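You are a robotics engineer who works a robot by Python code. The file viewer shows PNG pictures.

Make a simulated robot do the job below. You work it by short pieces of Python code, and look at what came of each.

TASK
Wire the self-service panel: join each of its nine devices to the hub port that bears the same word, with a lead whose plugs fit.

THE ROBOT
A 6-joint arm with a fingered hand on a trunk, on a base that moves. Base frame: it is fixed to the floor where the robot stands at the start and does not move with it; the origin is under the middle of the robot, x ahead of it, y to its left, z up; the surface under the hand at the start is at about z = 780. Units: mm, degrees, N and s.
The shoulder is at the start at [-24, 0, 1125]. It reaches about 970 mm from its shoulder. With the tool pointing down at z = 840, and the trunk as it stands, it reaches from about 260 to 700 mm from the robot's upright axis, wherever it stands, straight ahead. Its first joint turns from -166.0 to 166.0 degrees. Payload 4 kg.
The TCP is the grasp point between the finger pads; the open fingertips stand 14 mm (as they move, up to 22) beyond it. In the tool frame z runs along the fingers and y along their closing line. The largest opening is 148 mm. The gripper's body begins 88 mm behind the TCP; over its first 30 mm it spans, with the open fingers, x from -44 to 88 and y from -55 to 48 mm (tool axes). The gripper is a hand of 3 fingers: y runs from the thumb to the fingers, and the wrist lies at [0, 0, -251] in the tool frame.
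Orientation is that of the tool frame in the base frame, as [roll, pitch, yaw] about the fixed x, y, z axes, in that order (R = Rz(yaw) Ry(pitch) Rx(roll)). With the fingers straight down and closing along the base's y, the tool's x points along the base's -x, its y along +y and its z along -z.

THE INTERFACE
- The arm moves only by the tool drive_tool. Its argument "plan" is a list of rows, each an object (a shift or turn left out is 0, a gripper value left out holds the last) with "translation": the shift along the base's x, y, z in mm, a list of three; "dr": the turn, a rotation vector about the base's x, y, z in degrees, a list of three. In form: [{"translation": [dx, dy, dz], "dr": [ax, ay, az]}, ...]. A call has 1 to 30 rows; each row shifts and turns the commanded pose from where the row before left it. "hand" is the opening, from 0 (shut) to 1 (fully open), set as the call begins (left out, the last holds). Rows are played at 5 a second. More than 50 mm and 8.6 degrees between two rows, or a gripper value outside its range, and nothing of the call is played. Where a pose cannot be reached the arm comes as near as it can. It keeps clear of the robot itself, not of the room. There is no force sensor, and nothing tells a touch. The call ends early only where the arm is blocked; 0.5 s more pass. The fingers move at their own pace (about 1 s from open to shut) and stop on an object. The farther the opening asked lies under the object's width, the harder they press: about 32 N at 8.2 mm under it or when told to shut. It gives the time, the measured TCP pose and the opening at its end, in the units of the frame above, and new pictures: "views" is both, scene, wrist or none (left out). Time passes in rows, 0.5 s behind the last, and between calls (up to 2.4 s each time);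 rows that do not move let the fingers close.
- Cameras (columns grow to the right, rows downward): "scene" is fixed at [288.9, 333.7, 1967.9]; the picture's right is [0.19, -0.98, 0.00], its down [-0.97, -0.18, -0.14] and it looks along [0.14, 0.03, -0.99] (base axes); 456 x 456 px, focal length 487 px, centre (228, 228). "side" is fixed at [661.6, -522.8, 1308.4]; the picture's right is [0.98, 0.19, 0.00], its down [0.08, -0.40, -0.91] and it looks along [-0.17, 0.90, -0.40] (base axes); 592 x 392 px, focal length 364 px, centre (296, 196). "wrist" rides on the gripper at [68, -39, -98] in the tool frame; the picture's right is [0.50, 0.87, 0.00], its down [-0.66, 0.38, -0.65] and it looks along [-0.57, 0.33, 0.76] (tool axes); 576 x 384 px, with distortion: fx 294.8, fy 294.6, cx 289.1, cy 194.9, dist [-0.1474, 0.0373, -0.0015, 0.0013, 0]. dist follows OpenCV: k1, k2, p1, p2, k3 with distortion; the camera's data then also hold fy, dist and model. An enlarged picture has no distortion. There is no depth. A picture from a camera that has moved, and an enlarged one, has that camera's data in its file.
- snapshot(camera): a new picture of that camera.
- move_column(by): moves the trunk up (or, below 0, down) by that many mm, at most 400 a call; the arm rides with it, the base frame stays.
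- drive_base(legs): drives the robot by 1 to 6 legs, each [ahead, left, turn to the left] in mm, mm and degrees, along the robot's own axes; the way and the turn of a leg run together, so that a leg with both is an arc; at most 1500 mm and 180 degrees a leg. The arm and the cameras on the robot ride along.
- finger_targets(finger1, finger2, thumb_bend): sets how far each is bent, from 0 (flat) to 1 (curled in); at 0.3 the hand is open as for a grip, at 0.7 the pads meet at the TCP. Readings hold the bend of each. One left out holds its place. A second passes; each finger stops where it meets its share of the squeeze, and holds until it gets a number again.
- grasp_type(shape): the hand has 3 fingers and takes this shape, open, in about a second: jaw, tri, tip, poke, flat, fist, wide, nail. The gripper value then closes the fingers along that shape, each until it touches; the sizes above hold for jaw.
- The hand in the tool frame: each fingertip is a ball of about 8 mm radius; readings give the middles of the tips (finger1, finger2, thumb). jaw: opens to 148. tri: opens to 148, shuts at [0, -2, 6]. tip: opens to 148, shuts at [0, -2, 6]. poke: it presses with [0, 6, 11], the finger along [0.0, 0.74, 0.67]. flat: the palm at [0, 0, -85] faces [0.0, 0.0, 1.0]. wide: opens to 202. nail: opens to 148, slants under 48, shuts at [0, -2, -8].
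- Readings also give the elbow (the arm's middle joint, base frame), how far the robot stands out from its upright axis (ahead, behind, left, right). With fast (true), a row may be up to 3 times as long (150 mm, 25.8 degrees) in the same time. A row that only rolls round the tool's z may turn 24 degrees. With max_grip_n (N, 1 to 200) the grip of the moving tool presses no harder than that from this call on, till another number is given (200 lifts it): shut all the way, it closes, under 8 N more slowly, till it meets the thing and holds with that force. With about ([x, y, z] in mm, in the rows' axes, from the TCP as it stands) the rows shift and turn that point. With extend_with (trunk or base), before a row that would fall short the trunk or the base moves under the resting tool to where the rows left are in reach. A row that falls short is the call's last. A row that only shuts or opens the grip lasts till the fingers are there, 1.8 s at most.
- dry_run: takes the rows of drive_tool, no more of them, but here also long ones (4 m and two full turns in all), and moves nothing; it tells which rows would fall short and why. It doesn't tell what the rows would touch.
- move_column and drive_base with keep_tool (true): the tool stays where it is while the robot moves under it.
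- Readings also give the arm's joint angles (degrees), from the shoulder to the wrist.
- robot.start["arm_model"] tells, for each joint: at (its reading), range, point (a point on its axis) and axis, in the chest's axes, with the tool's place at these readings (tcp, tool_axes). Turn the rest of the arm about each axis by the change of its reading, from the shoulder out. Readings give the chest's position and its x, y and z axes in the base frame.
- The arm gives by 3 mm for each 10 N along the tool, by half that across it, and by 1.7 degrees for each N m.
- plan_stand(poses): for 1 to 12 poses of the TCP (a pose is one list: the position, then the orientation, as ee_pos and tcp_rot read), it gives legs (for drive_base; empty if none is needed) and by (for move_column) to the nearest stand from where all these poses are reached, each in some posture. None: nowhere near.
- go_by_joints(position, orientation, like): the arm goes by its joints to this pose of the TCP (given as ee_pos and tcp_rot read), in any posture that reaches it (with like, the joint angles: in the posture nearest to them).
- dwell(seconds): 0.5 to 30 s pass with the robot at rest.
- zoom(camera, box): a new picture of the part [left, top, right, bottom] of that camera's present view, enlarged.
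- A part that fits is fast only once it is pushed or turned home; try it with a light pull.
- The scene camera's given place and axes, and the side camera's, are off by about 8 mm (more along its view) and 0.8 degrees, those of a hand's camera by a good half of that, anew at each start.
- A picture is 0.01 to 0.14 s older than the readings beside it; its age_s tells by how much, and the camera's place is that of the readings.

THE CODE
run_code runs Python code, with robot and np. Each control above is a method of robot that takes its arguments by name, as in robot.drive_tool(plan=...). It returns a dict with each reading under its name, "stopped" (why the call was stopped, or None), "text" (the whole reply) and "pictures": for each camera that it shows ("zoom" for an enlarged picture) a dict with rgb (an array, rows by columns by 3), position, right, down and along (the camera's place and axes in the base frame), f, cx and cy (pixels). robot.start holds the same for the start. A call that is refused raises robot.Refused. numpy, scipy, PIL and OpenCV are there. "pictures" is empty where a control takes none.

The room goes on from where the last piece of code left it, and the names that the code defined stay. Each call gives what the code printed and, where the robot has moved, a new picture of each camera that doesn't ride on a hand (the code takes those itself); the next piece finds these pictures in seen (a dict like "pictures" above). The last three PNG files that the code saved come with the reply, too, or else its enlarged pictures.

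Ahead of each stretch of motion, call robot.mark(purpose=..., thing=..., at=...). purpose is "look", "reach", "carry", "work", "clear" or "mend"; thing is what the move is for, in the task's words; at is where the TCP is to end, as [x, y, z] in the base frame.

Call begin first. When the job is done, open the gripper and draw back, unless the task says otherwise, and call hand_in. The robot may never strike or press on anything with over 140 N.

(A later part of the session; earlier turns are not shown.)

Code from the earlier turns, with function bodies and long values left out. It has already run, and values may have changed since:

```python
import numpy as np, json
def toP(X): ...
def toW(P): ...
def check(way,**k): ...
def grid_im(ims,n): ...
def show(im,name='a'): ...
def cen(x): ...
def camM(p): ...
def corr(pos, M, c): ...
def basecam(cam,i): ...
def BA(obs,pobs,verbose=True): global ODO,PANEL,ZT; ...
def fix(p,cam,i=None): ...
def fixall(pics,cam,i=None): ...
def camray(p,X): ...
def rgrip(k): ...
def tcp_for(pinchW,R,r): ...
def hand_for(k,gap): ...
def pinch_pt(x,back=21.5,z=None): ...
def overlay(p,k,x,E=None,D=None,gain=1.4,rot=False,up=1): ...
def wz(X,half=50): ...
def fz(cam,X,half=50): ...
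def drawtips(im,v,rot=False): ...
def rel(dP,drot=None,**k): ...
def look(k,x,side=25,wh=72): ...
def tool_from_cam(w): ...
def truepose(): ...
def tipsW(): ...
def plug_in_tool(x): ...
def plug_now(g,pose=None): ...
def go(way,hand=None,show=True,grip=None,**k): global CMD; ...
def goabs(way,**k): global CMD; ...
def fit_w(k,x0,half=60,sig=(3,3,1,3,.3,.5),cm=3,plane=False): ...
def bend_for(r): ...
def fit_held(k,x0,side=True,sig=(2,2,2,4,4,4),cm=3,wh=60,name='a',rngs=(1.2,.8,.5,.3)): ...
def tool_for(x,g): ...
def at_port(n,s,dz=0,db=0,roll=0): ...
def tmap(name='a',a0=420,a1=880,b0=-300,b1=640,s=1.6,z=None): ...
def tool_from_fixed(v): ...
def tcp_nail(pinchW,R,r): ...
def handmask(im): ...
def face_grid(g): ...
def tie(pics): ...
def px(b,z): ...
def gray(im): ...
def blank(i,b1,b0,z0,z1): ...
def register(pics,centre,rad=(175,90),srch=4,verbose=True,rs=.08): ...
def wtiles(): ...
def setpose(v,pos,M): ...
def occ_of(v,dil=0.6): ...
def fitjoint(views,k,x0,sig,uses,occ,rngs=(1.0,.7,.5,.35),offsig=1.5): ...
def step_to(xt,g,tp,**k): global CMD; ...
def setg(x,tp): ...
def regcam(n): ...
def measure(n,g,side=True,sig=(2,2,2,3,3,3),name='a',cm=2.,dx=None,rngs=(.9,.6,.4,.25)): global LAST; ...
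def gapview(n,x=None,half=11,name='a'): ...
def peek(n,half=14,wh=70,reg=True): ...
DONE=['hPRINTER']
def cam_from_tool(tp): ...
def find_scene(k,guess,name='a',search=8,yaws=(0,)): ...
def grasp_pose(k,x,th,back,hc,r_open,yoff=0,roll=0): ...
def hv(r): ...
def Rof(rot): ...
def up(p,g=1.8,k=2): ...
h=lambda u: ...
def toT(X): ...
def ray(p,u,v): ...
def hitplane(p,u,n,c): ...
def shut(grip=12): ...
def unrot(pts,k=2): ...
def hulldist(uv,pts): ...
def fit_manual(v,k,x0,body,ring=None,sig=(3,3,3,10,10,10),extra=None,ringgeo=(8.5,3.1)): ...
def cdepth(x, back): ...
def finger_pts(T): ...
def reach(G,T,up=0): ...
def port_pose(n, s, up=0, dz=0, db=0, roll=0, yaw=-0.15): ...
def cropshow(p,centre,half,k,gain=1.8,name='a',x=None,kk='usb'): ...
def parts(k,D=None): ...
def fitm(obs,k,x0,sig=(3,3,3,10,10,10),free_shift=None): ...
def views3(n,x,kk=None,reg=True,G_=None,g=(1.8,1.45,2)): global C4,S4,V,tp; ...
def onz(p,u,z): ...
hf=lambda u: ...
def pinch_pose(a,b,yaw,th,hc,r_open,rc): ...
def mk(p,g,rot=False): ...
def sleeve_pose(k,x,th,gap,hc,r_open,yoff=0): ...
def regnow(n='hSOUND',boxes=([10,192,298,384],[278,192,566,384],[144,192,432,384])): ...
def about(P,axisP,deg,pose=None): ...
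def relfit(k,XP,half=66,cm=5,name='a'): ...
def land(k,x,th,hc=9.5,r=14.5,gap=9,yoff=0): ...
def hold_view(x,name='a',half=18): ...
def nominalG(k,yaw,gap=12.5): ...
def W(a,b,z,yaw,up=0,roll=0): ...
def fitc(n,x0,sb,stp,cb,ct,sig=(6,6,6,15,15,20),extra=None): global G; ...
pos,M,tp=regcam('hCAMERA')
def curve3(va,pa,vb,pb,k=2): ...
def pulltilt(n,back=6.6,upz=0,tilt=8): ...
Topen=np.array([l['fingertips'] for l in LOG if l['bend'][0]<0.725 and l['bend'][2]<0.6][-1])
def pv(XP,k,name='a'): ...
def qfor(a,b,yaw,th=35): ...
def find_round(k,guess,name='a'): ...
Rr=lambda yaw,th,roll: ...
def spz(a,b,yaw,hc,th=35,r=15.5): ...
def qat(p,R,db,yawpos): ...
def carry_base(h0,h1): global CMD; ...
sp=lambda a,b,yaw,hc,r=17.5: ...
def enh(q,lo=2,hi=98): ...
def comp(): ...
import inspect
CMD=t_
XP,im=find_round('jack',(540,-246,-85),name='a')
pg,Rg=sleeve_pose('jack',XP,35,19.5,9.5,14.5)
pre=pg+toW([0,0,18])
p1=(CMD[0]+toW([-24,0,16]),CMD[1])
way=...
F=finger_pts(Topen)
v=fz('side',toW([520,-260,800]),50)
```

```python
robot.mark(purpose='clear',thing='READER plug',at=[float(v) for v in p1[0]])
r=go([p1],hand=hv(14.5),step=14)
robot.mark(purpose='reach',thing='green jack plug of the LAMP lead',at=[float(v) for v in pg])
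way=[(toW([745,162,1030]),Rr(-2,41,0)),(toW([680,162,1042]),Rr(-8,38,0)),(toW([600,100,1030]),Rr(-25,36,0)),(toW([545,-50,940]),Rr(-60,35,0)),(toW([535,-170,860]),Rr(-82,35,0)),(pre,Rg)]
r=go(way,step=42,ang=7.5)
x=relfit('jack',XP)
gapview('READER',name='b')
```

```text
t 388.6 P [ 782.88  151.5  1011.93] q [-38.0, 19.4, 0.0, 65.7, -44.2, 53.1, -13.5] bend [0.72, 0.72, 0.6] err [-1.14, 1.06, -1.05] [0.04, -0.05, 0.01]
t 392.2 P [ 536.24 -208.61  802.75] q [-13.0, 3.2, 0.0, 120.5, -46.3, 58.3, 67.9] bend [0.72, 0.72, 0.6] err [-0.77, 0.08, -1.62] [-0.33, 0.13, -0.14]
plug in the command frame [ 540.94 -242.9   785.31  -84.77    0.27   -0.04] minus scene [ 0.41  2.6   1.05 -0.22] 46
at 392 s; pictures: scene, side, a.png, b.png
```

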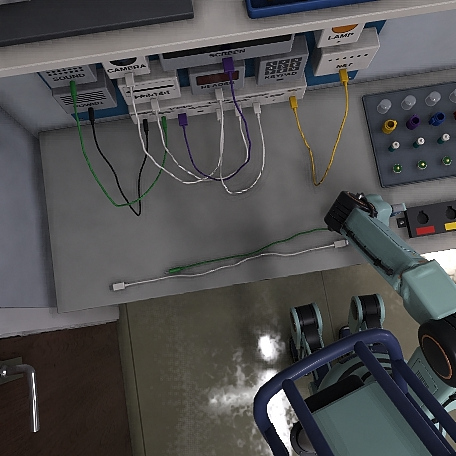

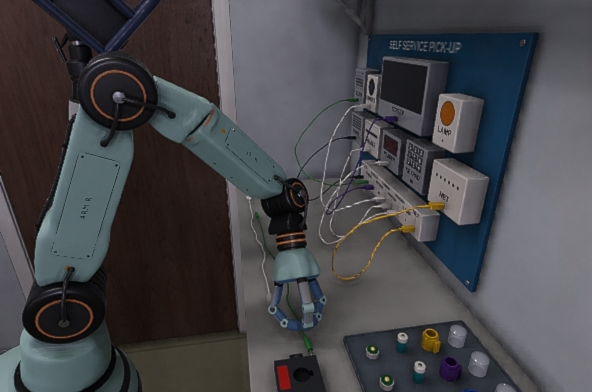

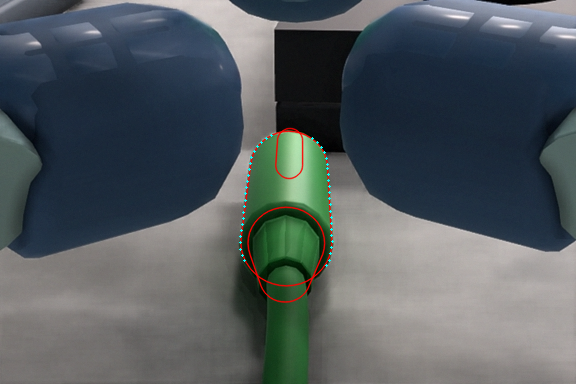

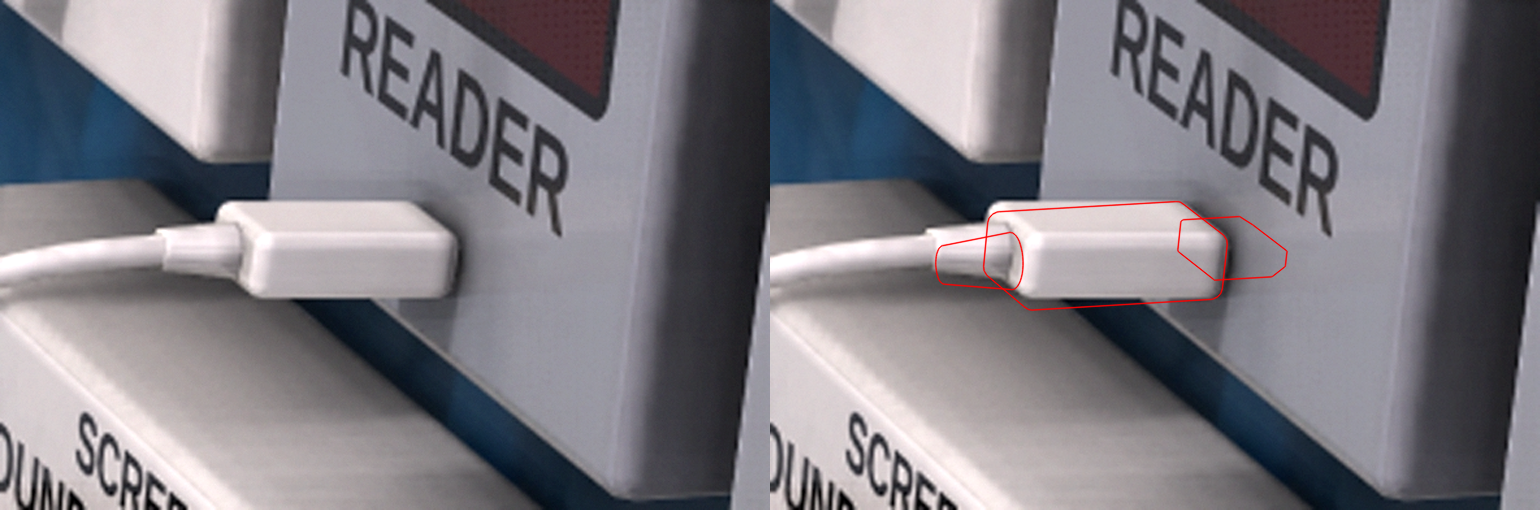

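```python
x[1]=-243.5
r=go(land('jack',x,35,hc=9.05,gap=9.3),step=6,ang=3.5)
r=shut(12);pv(XP,'jack')
```

```text
t 393.5 P [ 537.09 -216.18  786.73] q [-11.7, 5.0, 0.0, 121.5, -47.7, 55.8, 69.7] bend [0.72, 0.72, 0.6] err [-1.41, 0.66, 0.11] [-0.06, -0.03, -0.32]
t 394.4 tips [[9.3, 5.6, -7.1], [-7.2, 3.8, -8.9], [-0.6, -10.1, -6.1]] [0.73, 0.75, 0.63] None
f2-f1 16.7 f2-th 15.6 f1-th 18.6 [-1.3   0.46 -0.07]
at 394 s; pictures: scene, side, a.png
```

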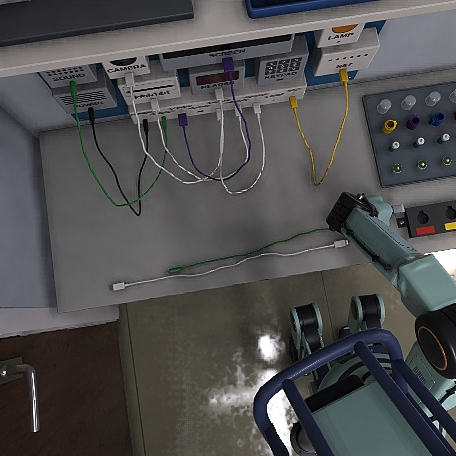

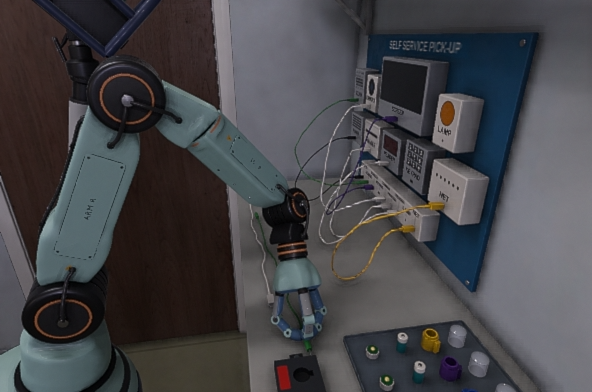

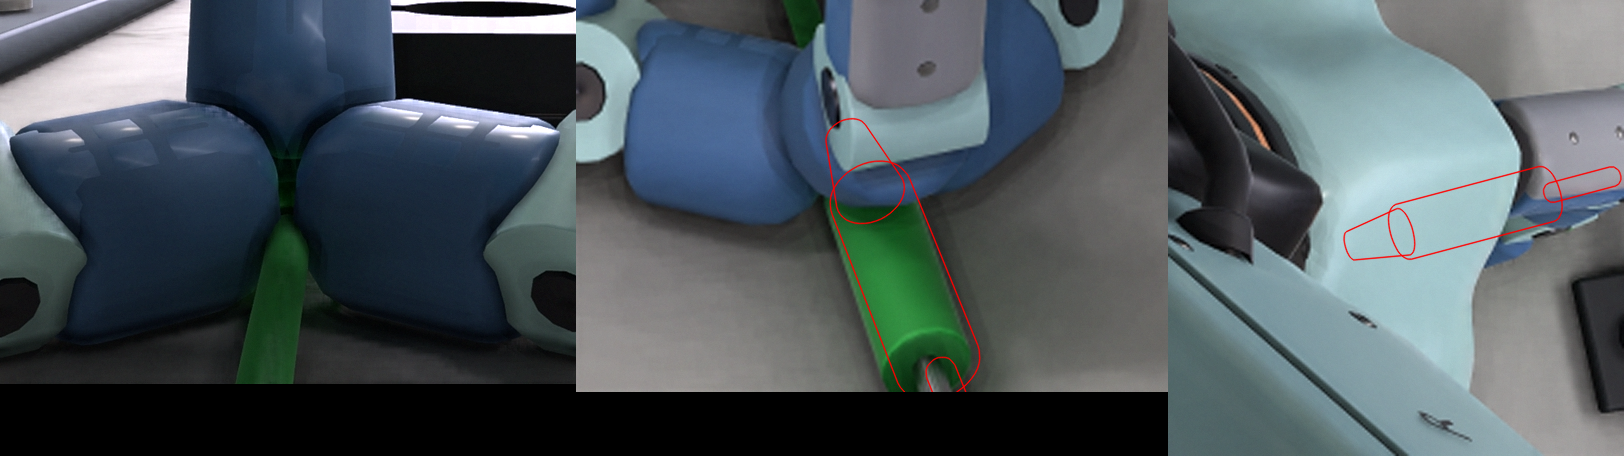

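```python
r=shut(12);pv(XP,'jack')
```

```text
t 395.2 tips [[7.9, 6.0, -7.6], [-4.7, 3.2, -9.4], [-0.7, -9.5, -7.4]] [0.73, 0.76, 0.63] None
f2-f1 13.0 f2-th 13.5 f1-th 17.7 [-1.34  0.37 -0.1 ]
at 395 s; pictures: scene, side, a.png
```

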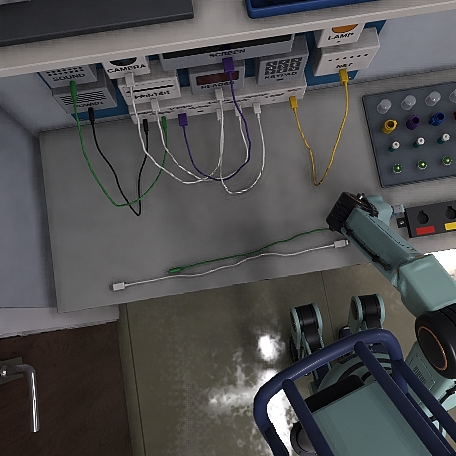

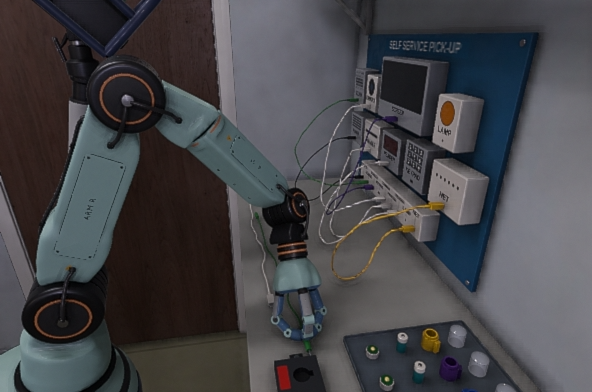

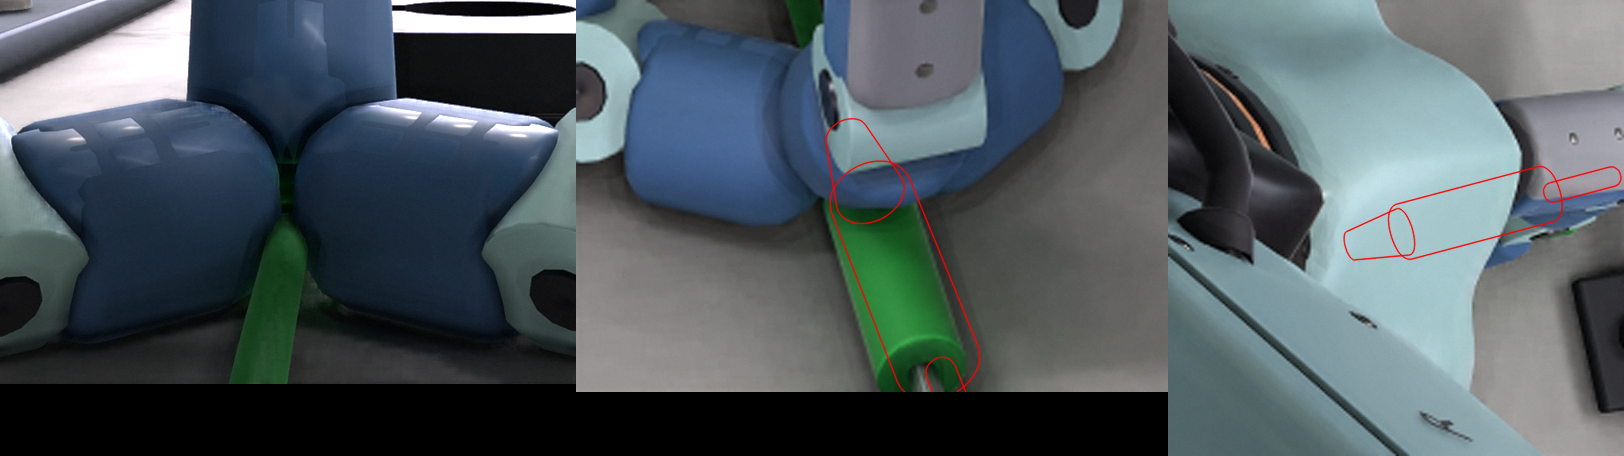

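```python
G=nominalG('jack',x[3],gap=12)
robot.mark(purpose='carry',thing='green jack plug to the hub port LAMP',at=[float(v) for v in tool_for(port_pose('hLAMP',16),G)[0]])
r=rel([0,6,22],step=9)
hold_view(plug_now(G,CMD))
tmap('b',420,880,-300,420,1.6)
```

```text
t 396.5 P [ 538.36 -210.68  808.01] q [-12.7, 2.9, 0.0, 120.0, -45.9, 58.9, 67.3] bend [0.73, 0.76, 0.63] err [-0.14, 0.16, -0.61] [-0.25, 0.04, -0.3]
at 396 s; pictures: scene, side, a.png, b.png
```

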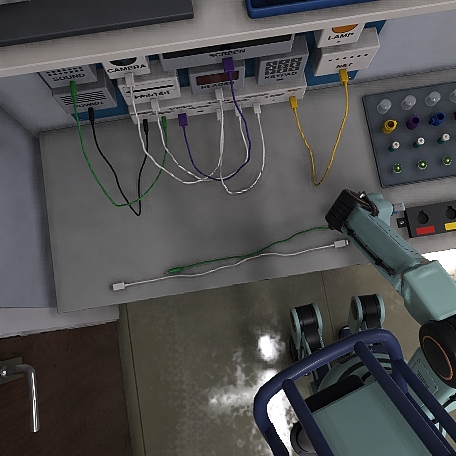

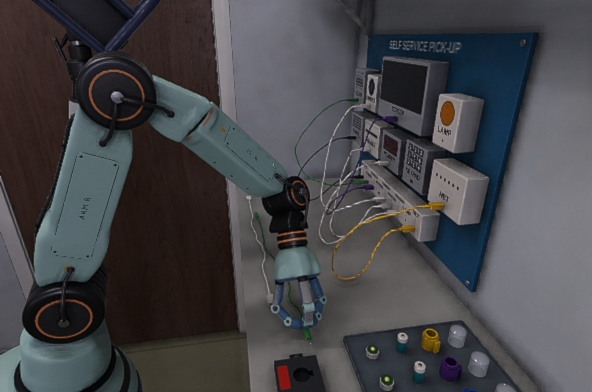

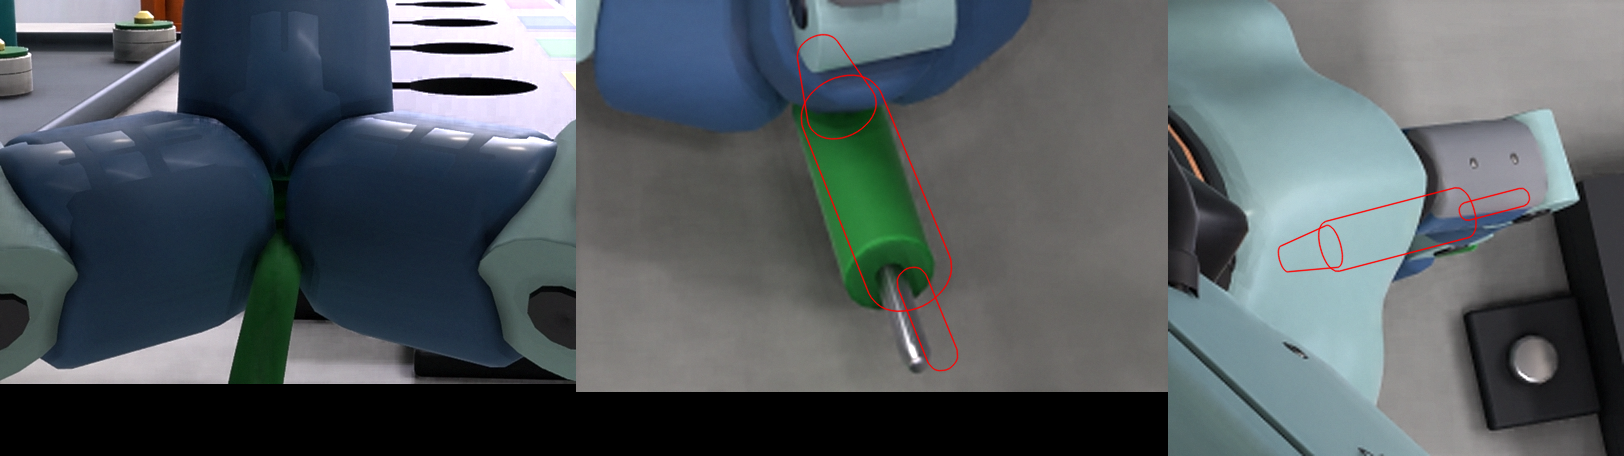

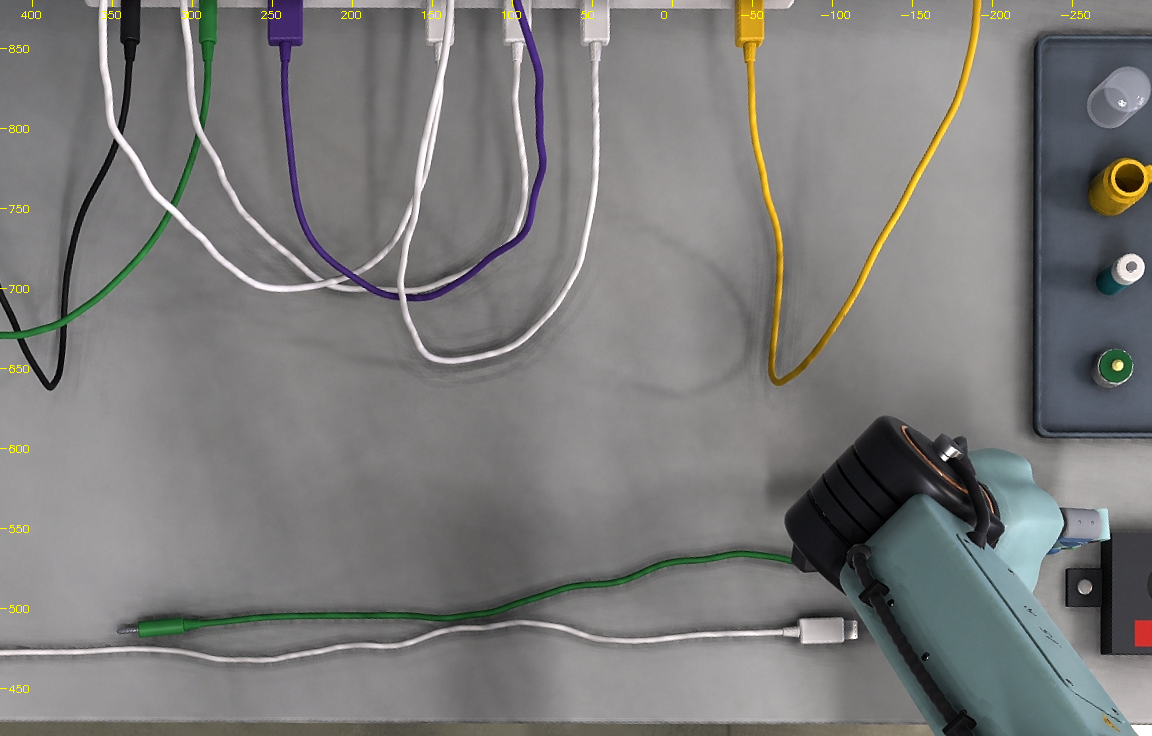

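```python
xn=plug_now(G,CMD);xn2=xn+[-2.0,0,0,-2.5,0,0];G=setg(xn2,CMD)
way=[W(548,-200,850,-72),W(585,-85,915,-35,0,2),W(655,5,932,-6,0,4),W(760,18,905,0,0,5),tool_for(port_pose('hLAMP',16,0,roll=5),G)]
print(np.round(check(way,step=30,ang=6),1)[::3])
r=go(way,step=30,ang=6)
x=views3('hLAMP',None,G_=G)
```

```text
[[ -14.1    0.8  120.9  -46.3   58.7   65.     0.   538.1 -202.2  818.8  516.8  -59.8 1024.4]
 [ -22.2   -7.   122.9  -48.7   58.6   54.2    0.   541.  -154.   864.7  475.8  -25.9 1070.4]
 [ -28.9  -12.2  123.1  -50.    55.9   42.2    0.   549.2 -103.6  899.8  445.2   -4.4 1105.6]
 [ -32.3  -13.9  121.7  -49.2   49.3   28.     0.   566.7  -52.5  920.6  435.1    6.7 1126. ]
 [ -30.   -11.   116.1  -41.4   38.8    5.5    0.   607.9   -3.5  932.3  463.5    7.9 1137.4]
 [ -23.9   -2.1  106.4  -28.4   31.3  -16.6    0.   676.3   17.9  922.1  531.6    2.2 1126.6]
 [ -18.2   11.3   91.3  -16.7   29.9  -32.7    0.   767.9   19.1  894.4  624.    -4.8 1098.7]]
t 401.0 P [778.21  20.13 890.7 ] q [-17.8, 13.1, 0.0, 89.0, -15.8, 30.1, -33.5] bend [0.73, 0.76, 0.63] err [-1.08, 1.16, 0.05] [0.23, -0.04, -0.09]
register 69 shift [0.08, -0.67, -0.23] rot [-0.13, -0.1, -0.06] res 0.032 out 0
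assumed [809.36  18.52 889.39  -0.33   0.16   5.15] tip-port [-16.92   0.12   0.19]
at 401 s; pictures: scene, side, b.png, a.png
```

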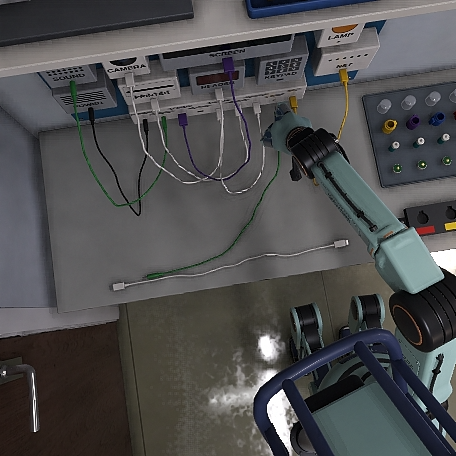

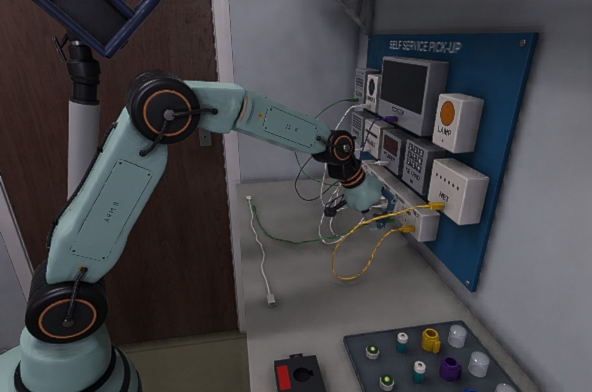

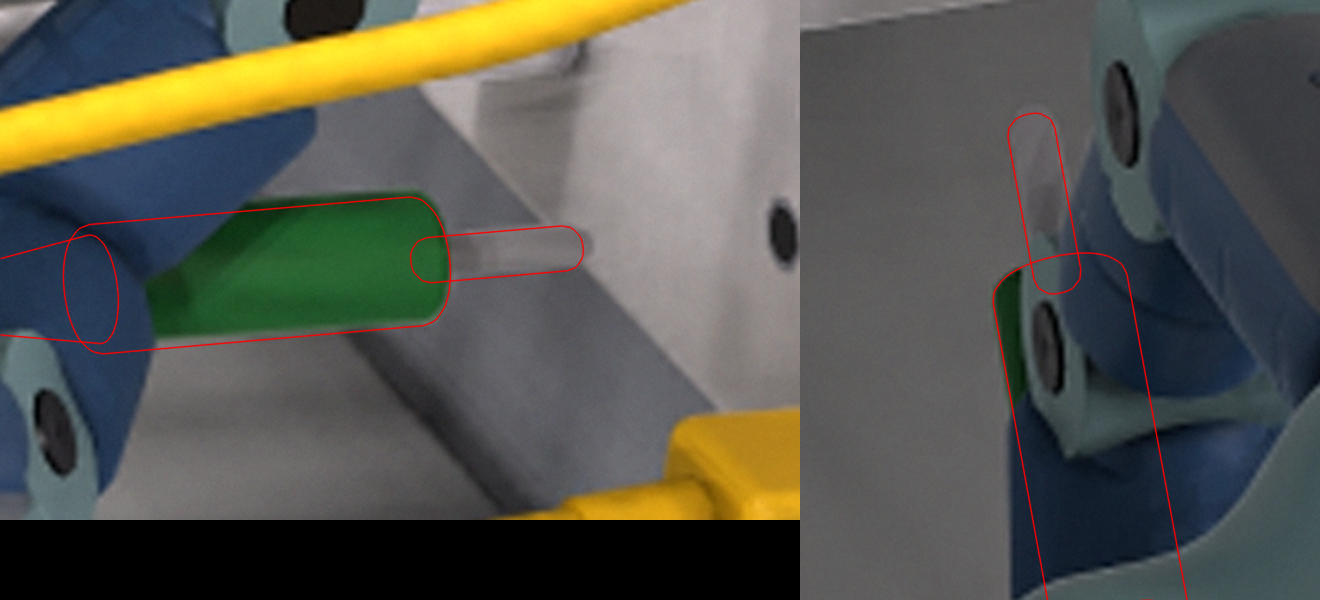

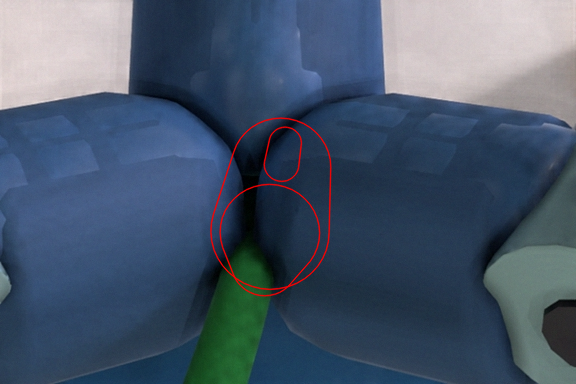

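```python
comp()
```

```text
at 401 s; pictures: b.png
```

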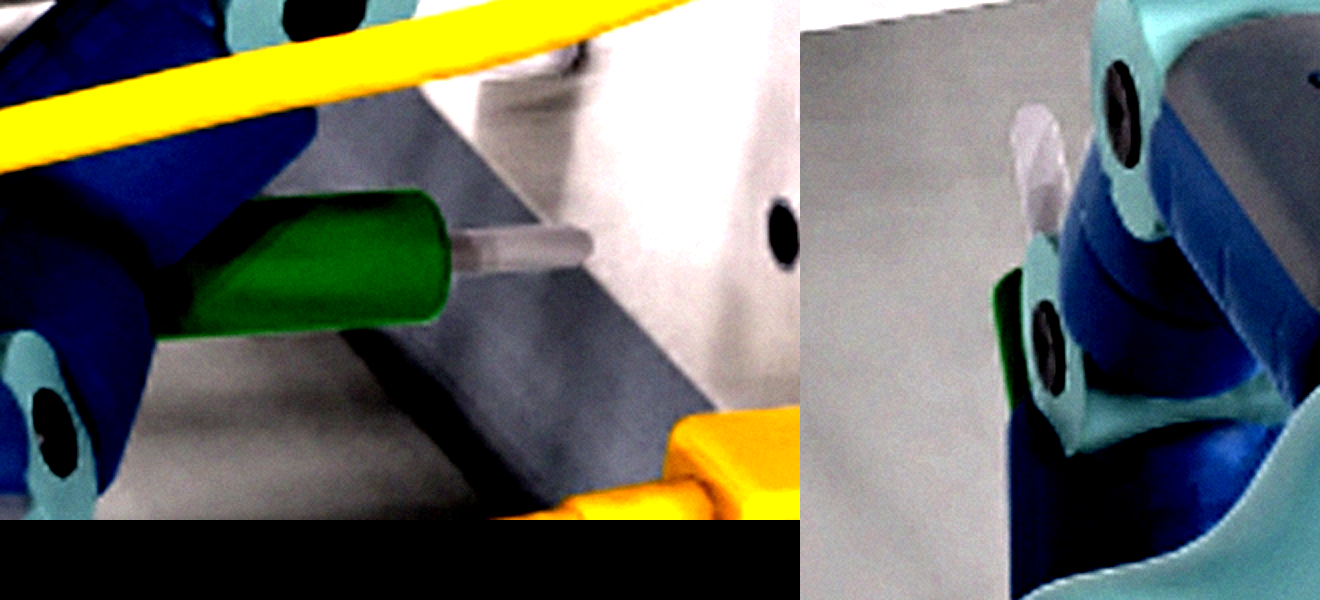

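```python
x=fitc('hLAMP',x,
 [(260,197),(330,193),(410,190),(440,208),(451,255),(446,300),(420,324),(300,332),(165,339)],
 [(470,228),(520,226),(570,225),(480,272),(530,269),(572,266)],
 [(993,305),(1000,355),(1009,402),(1003,277),(1018,268)],
 [(1010,135),(1017,185),(1025,225),(1057,125),(1067,180)],sig=(6,6,6,15,15,.01))
```

```text
fit [809.38  18.54 889.83  -1.44  -0.28   5.15   0.15  -0.04  -0.02   0.16] sd [0.31 0.29 0.37 0.62 0.62 0.01] 
 res [1.4, 1.1, 0.3, 0.6, -0.1, 0.0, 1.5, 1.3, 0.4, 0.2, -0.2, -0.5, -0.3, -0.2, -0.0, -0.0, 0.4, -0.1, -0.0, -0.4, 0.1, 0.4, -0.1, 0.2, 0.3]
tips [[-38.4, 9.1, 3.9], [-31.8, 0.3, 11.7], [-38.1, -9.1, 4.4]] theta_eff 35.2 knuckles [-20.4 -17.9]
tip end - port [-16.91  -0.11   0.53]
at 401 s; pictures: b.png
```

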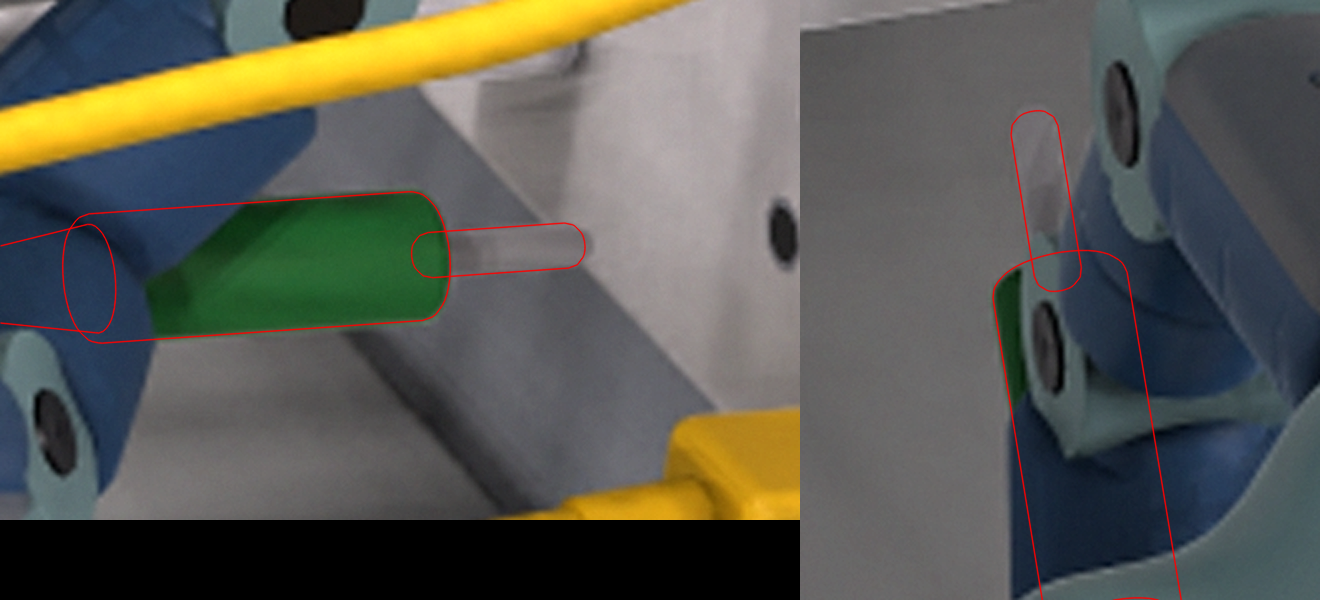

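```python
xt=port_pose('hLAMP',2.6,0,roll=3)
robot.mark(purpose='work',thing='green jack plug into the hub port LAMP',at=[float(v) for v in tool_for(port_pose('hLAMP',-12.5,roll=3),G)[0]])
r=step_to(xt,G,tp,step=4,ang=2.5)
x=views3('hLAMP',None,G_=G)
```

```text
t 402.3 P [792.92  19.54 891.43] q [-17.7, 15.3, 0.0, 85.3, -16.5, 32.0, -35.5] bend [0.73, 0.76, 0.63] err [0.26, 1.16, 1.45] [0.04, 0.3, 0.18]
register 67 shift [-0.0, -1.02, -0.9] rot [-0.15, -0.16, -0.03] res 0.036 out 0
assumed [824.04  18.16 890.    -0.12  -0.15   2.99] tip-port [-2.24 -0.2   0.73]
at 402 s; pictures: scene, side, b.png, a.png
```

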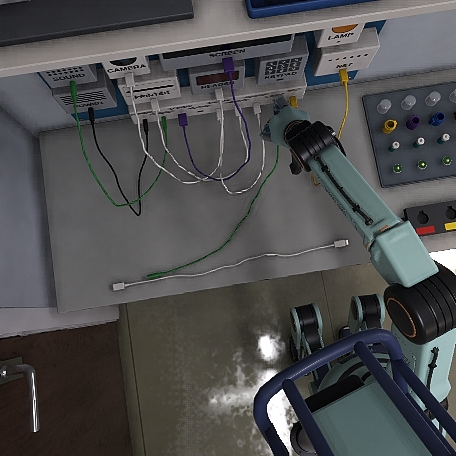

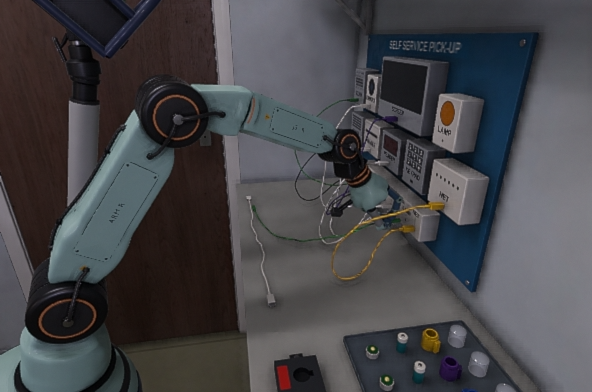

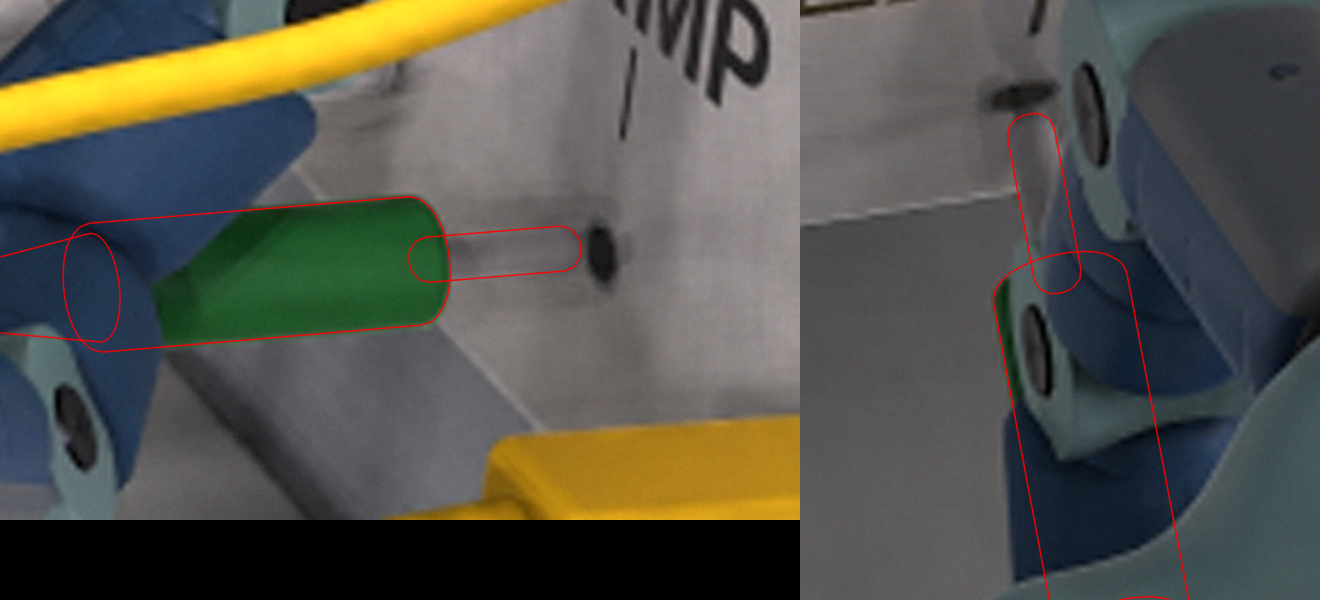

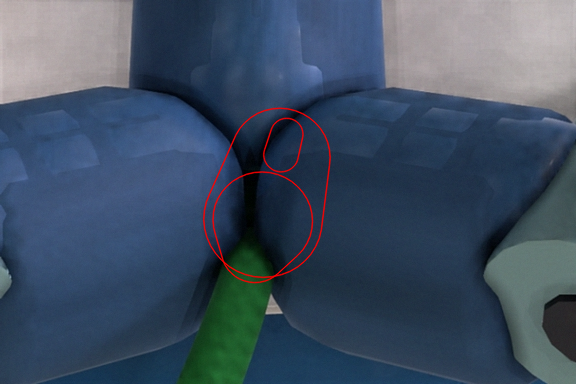

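```python
CMD=tp
r=go([(CMD[0]+toW([1.0,0.2,-0.7]),CMD[1]),(CMD[0]+toW([6.3,0.2,-1.1]),CMD[1])],step=1.6)
x=views3('hLAMP',None,G_=G)
```

```text
t 403.9 P [797.95  18.63 889.69] q [-17.5, 16.1, 0.0, 84.1, -16.2, 32.3, -36.0] bend [0.73, 0.76, 0.63] err [-1.38, 0.28, -0.04] [-0.02, 0.15, 0.15]
register 63 shift [-0.2, -0.06, -0.52] rot [-0.11, -0.11, 0.01] res 0.038 out 0
assumed [828.84  18.34 888.56  -0.1   -0.2    2.95] tip-port [ 2.56 -0.02 -0.73]
at 404 s; pictures: scene, side, b.png, a.png
```

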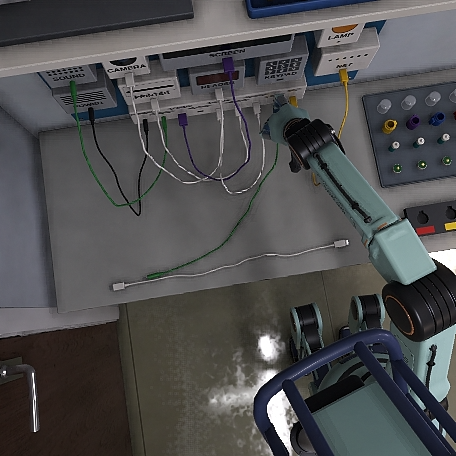

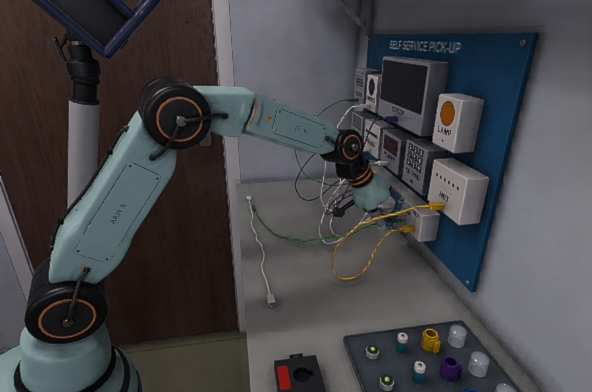

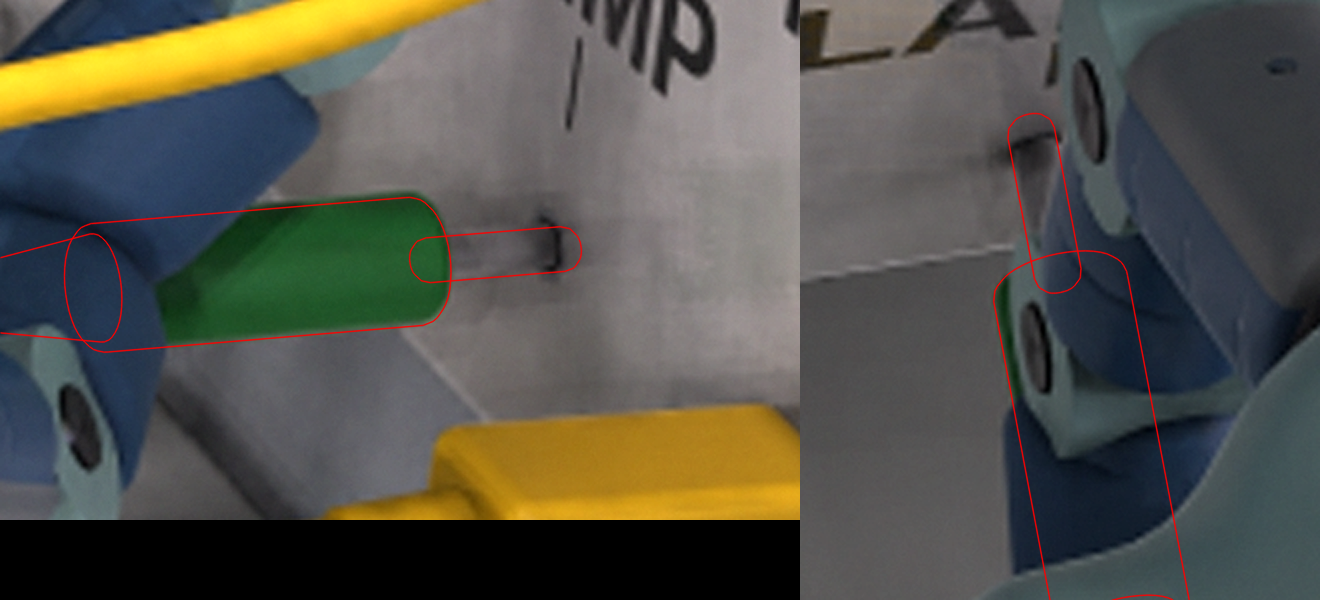

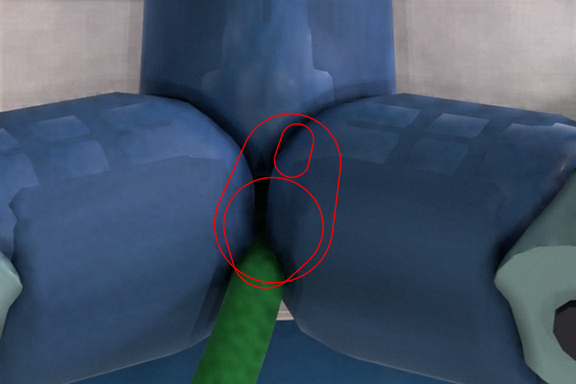

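```python
r=rel([14.3,0,-1.0],step=3.5)
x=views3('hLAMP',port_pose('hLAMP',-12.5))
print('deflection',toP(tp[0]-CMD[0]))
```

```text
t 405.5 P [809.44  19.77 888.82] q [-17.1, 18.0, 0.0, 81.1, -15.1, 33.4, -37.3] bend [0.73, 0.76, 0.63] err [-4.19, 1.41, 0.1] [0.09, 0.15, 0.08]
register 43 shift [-0.02, -1.14, 0.25] rot [-0.03, -0.06, -0.06] res 0.03 out 0
assumed [838.78  18.37 889.24  -0.15   0.     0.  ] tip-port [12.5  0.   0. ]
deflection [-4.19  0.14  0.4 ]
at 406 s; pictures: scene, side, b.png, a.png
```

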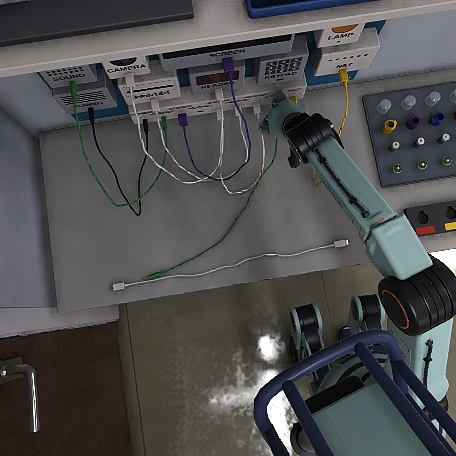

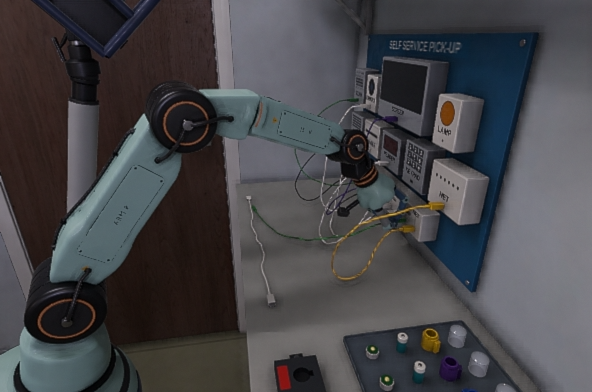

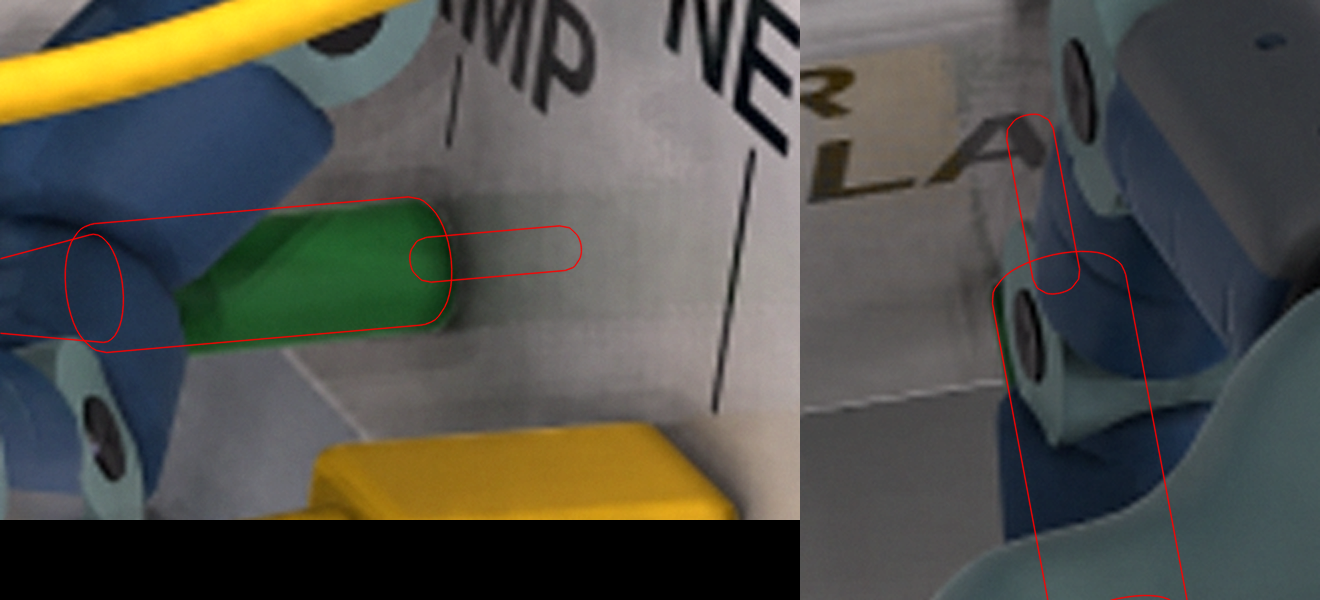

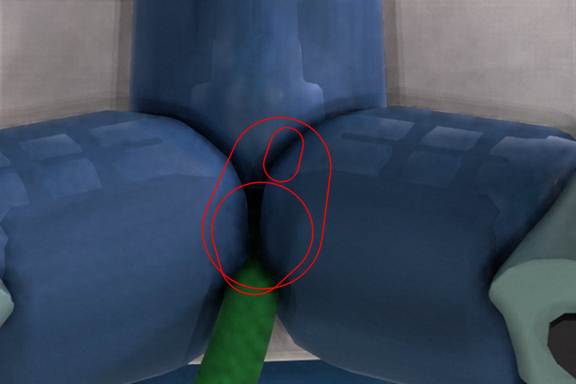

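```python
t_=pulltilt('hLAMP',6.4,1.0,tilt=7)
```

```text
register 43 shift [-0.11, -1.29, -1.1] rot [0.01, -0.07, -0.11] res 0.023 out 0
tcp-cmd [ 0.81 -0.15 -0.1 ]
at 406 s; pictures: scene, side, b.png
```

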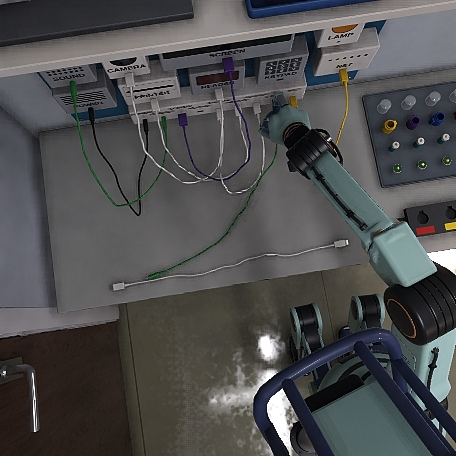

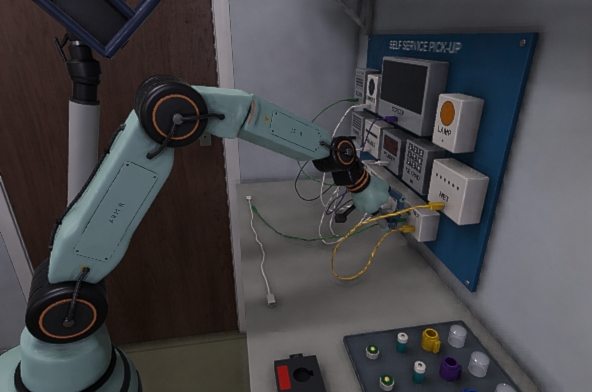

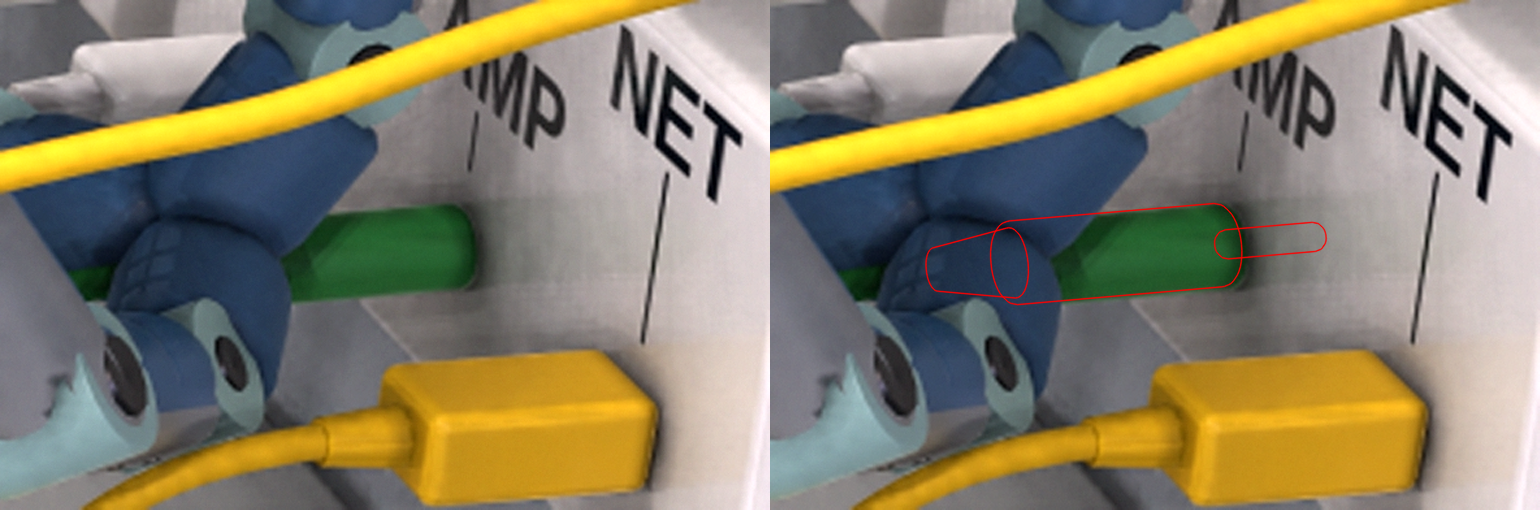

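```python
CMD=t_;DONE.append('hLAMP')
tmap('a',420,640,200,520,4)
```

```text
at 406 s; pictures: a.png
```

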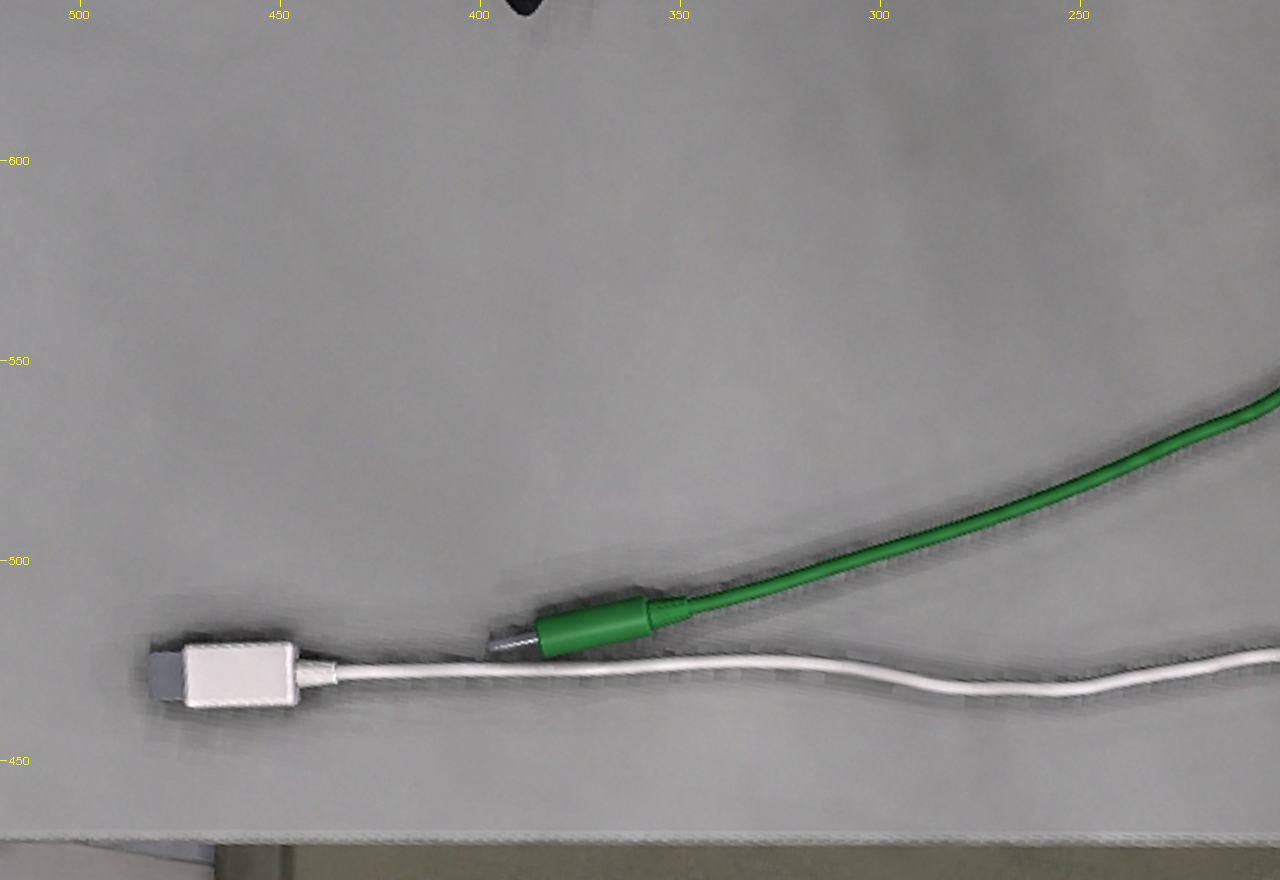

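```python
KK='usb'
XP,im=find_scene('usb',(471,474,90),4,[87,90,93]) if False else (None,None)
```

```text
at 406 s; pictures: none, as the robot has not moved
```

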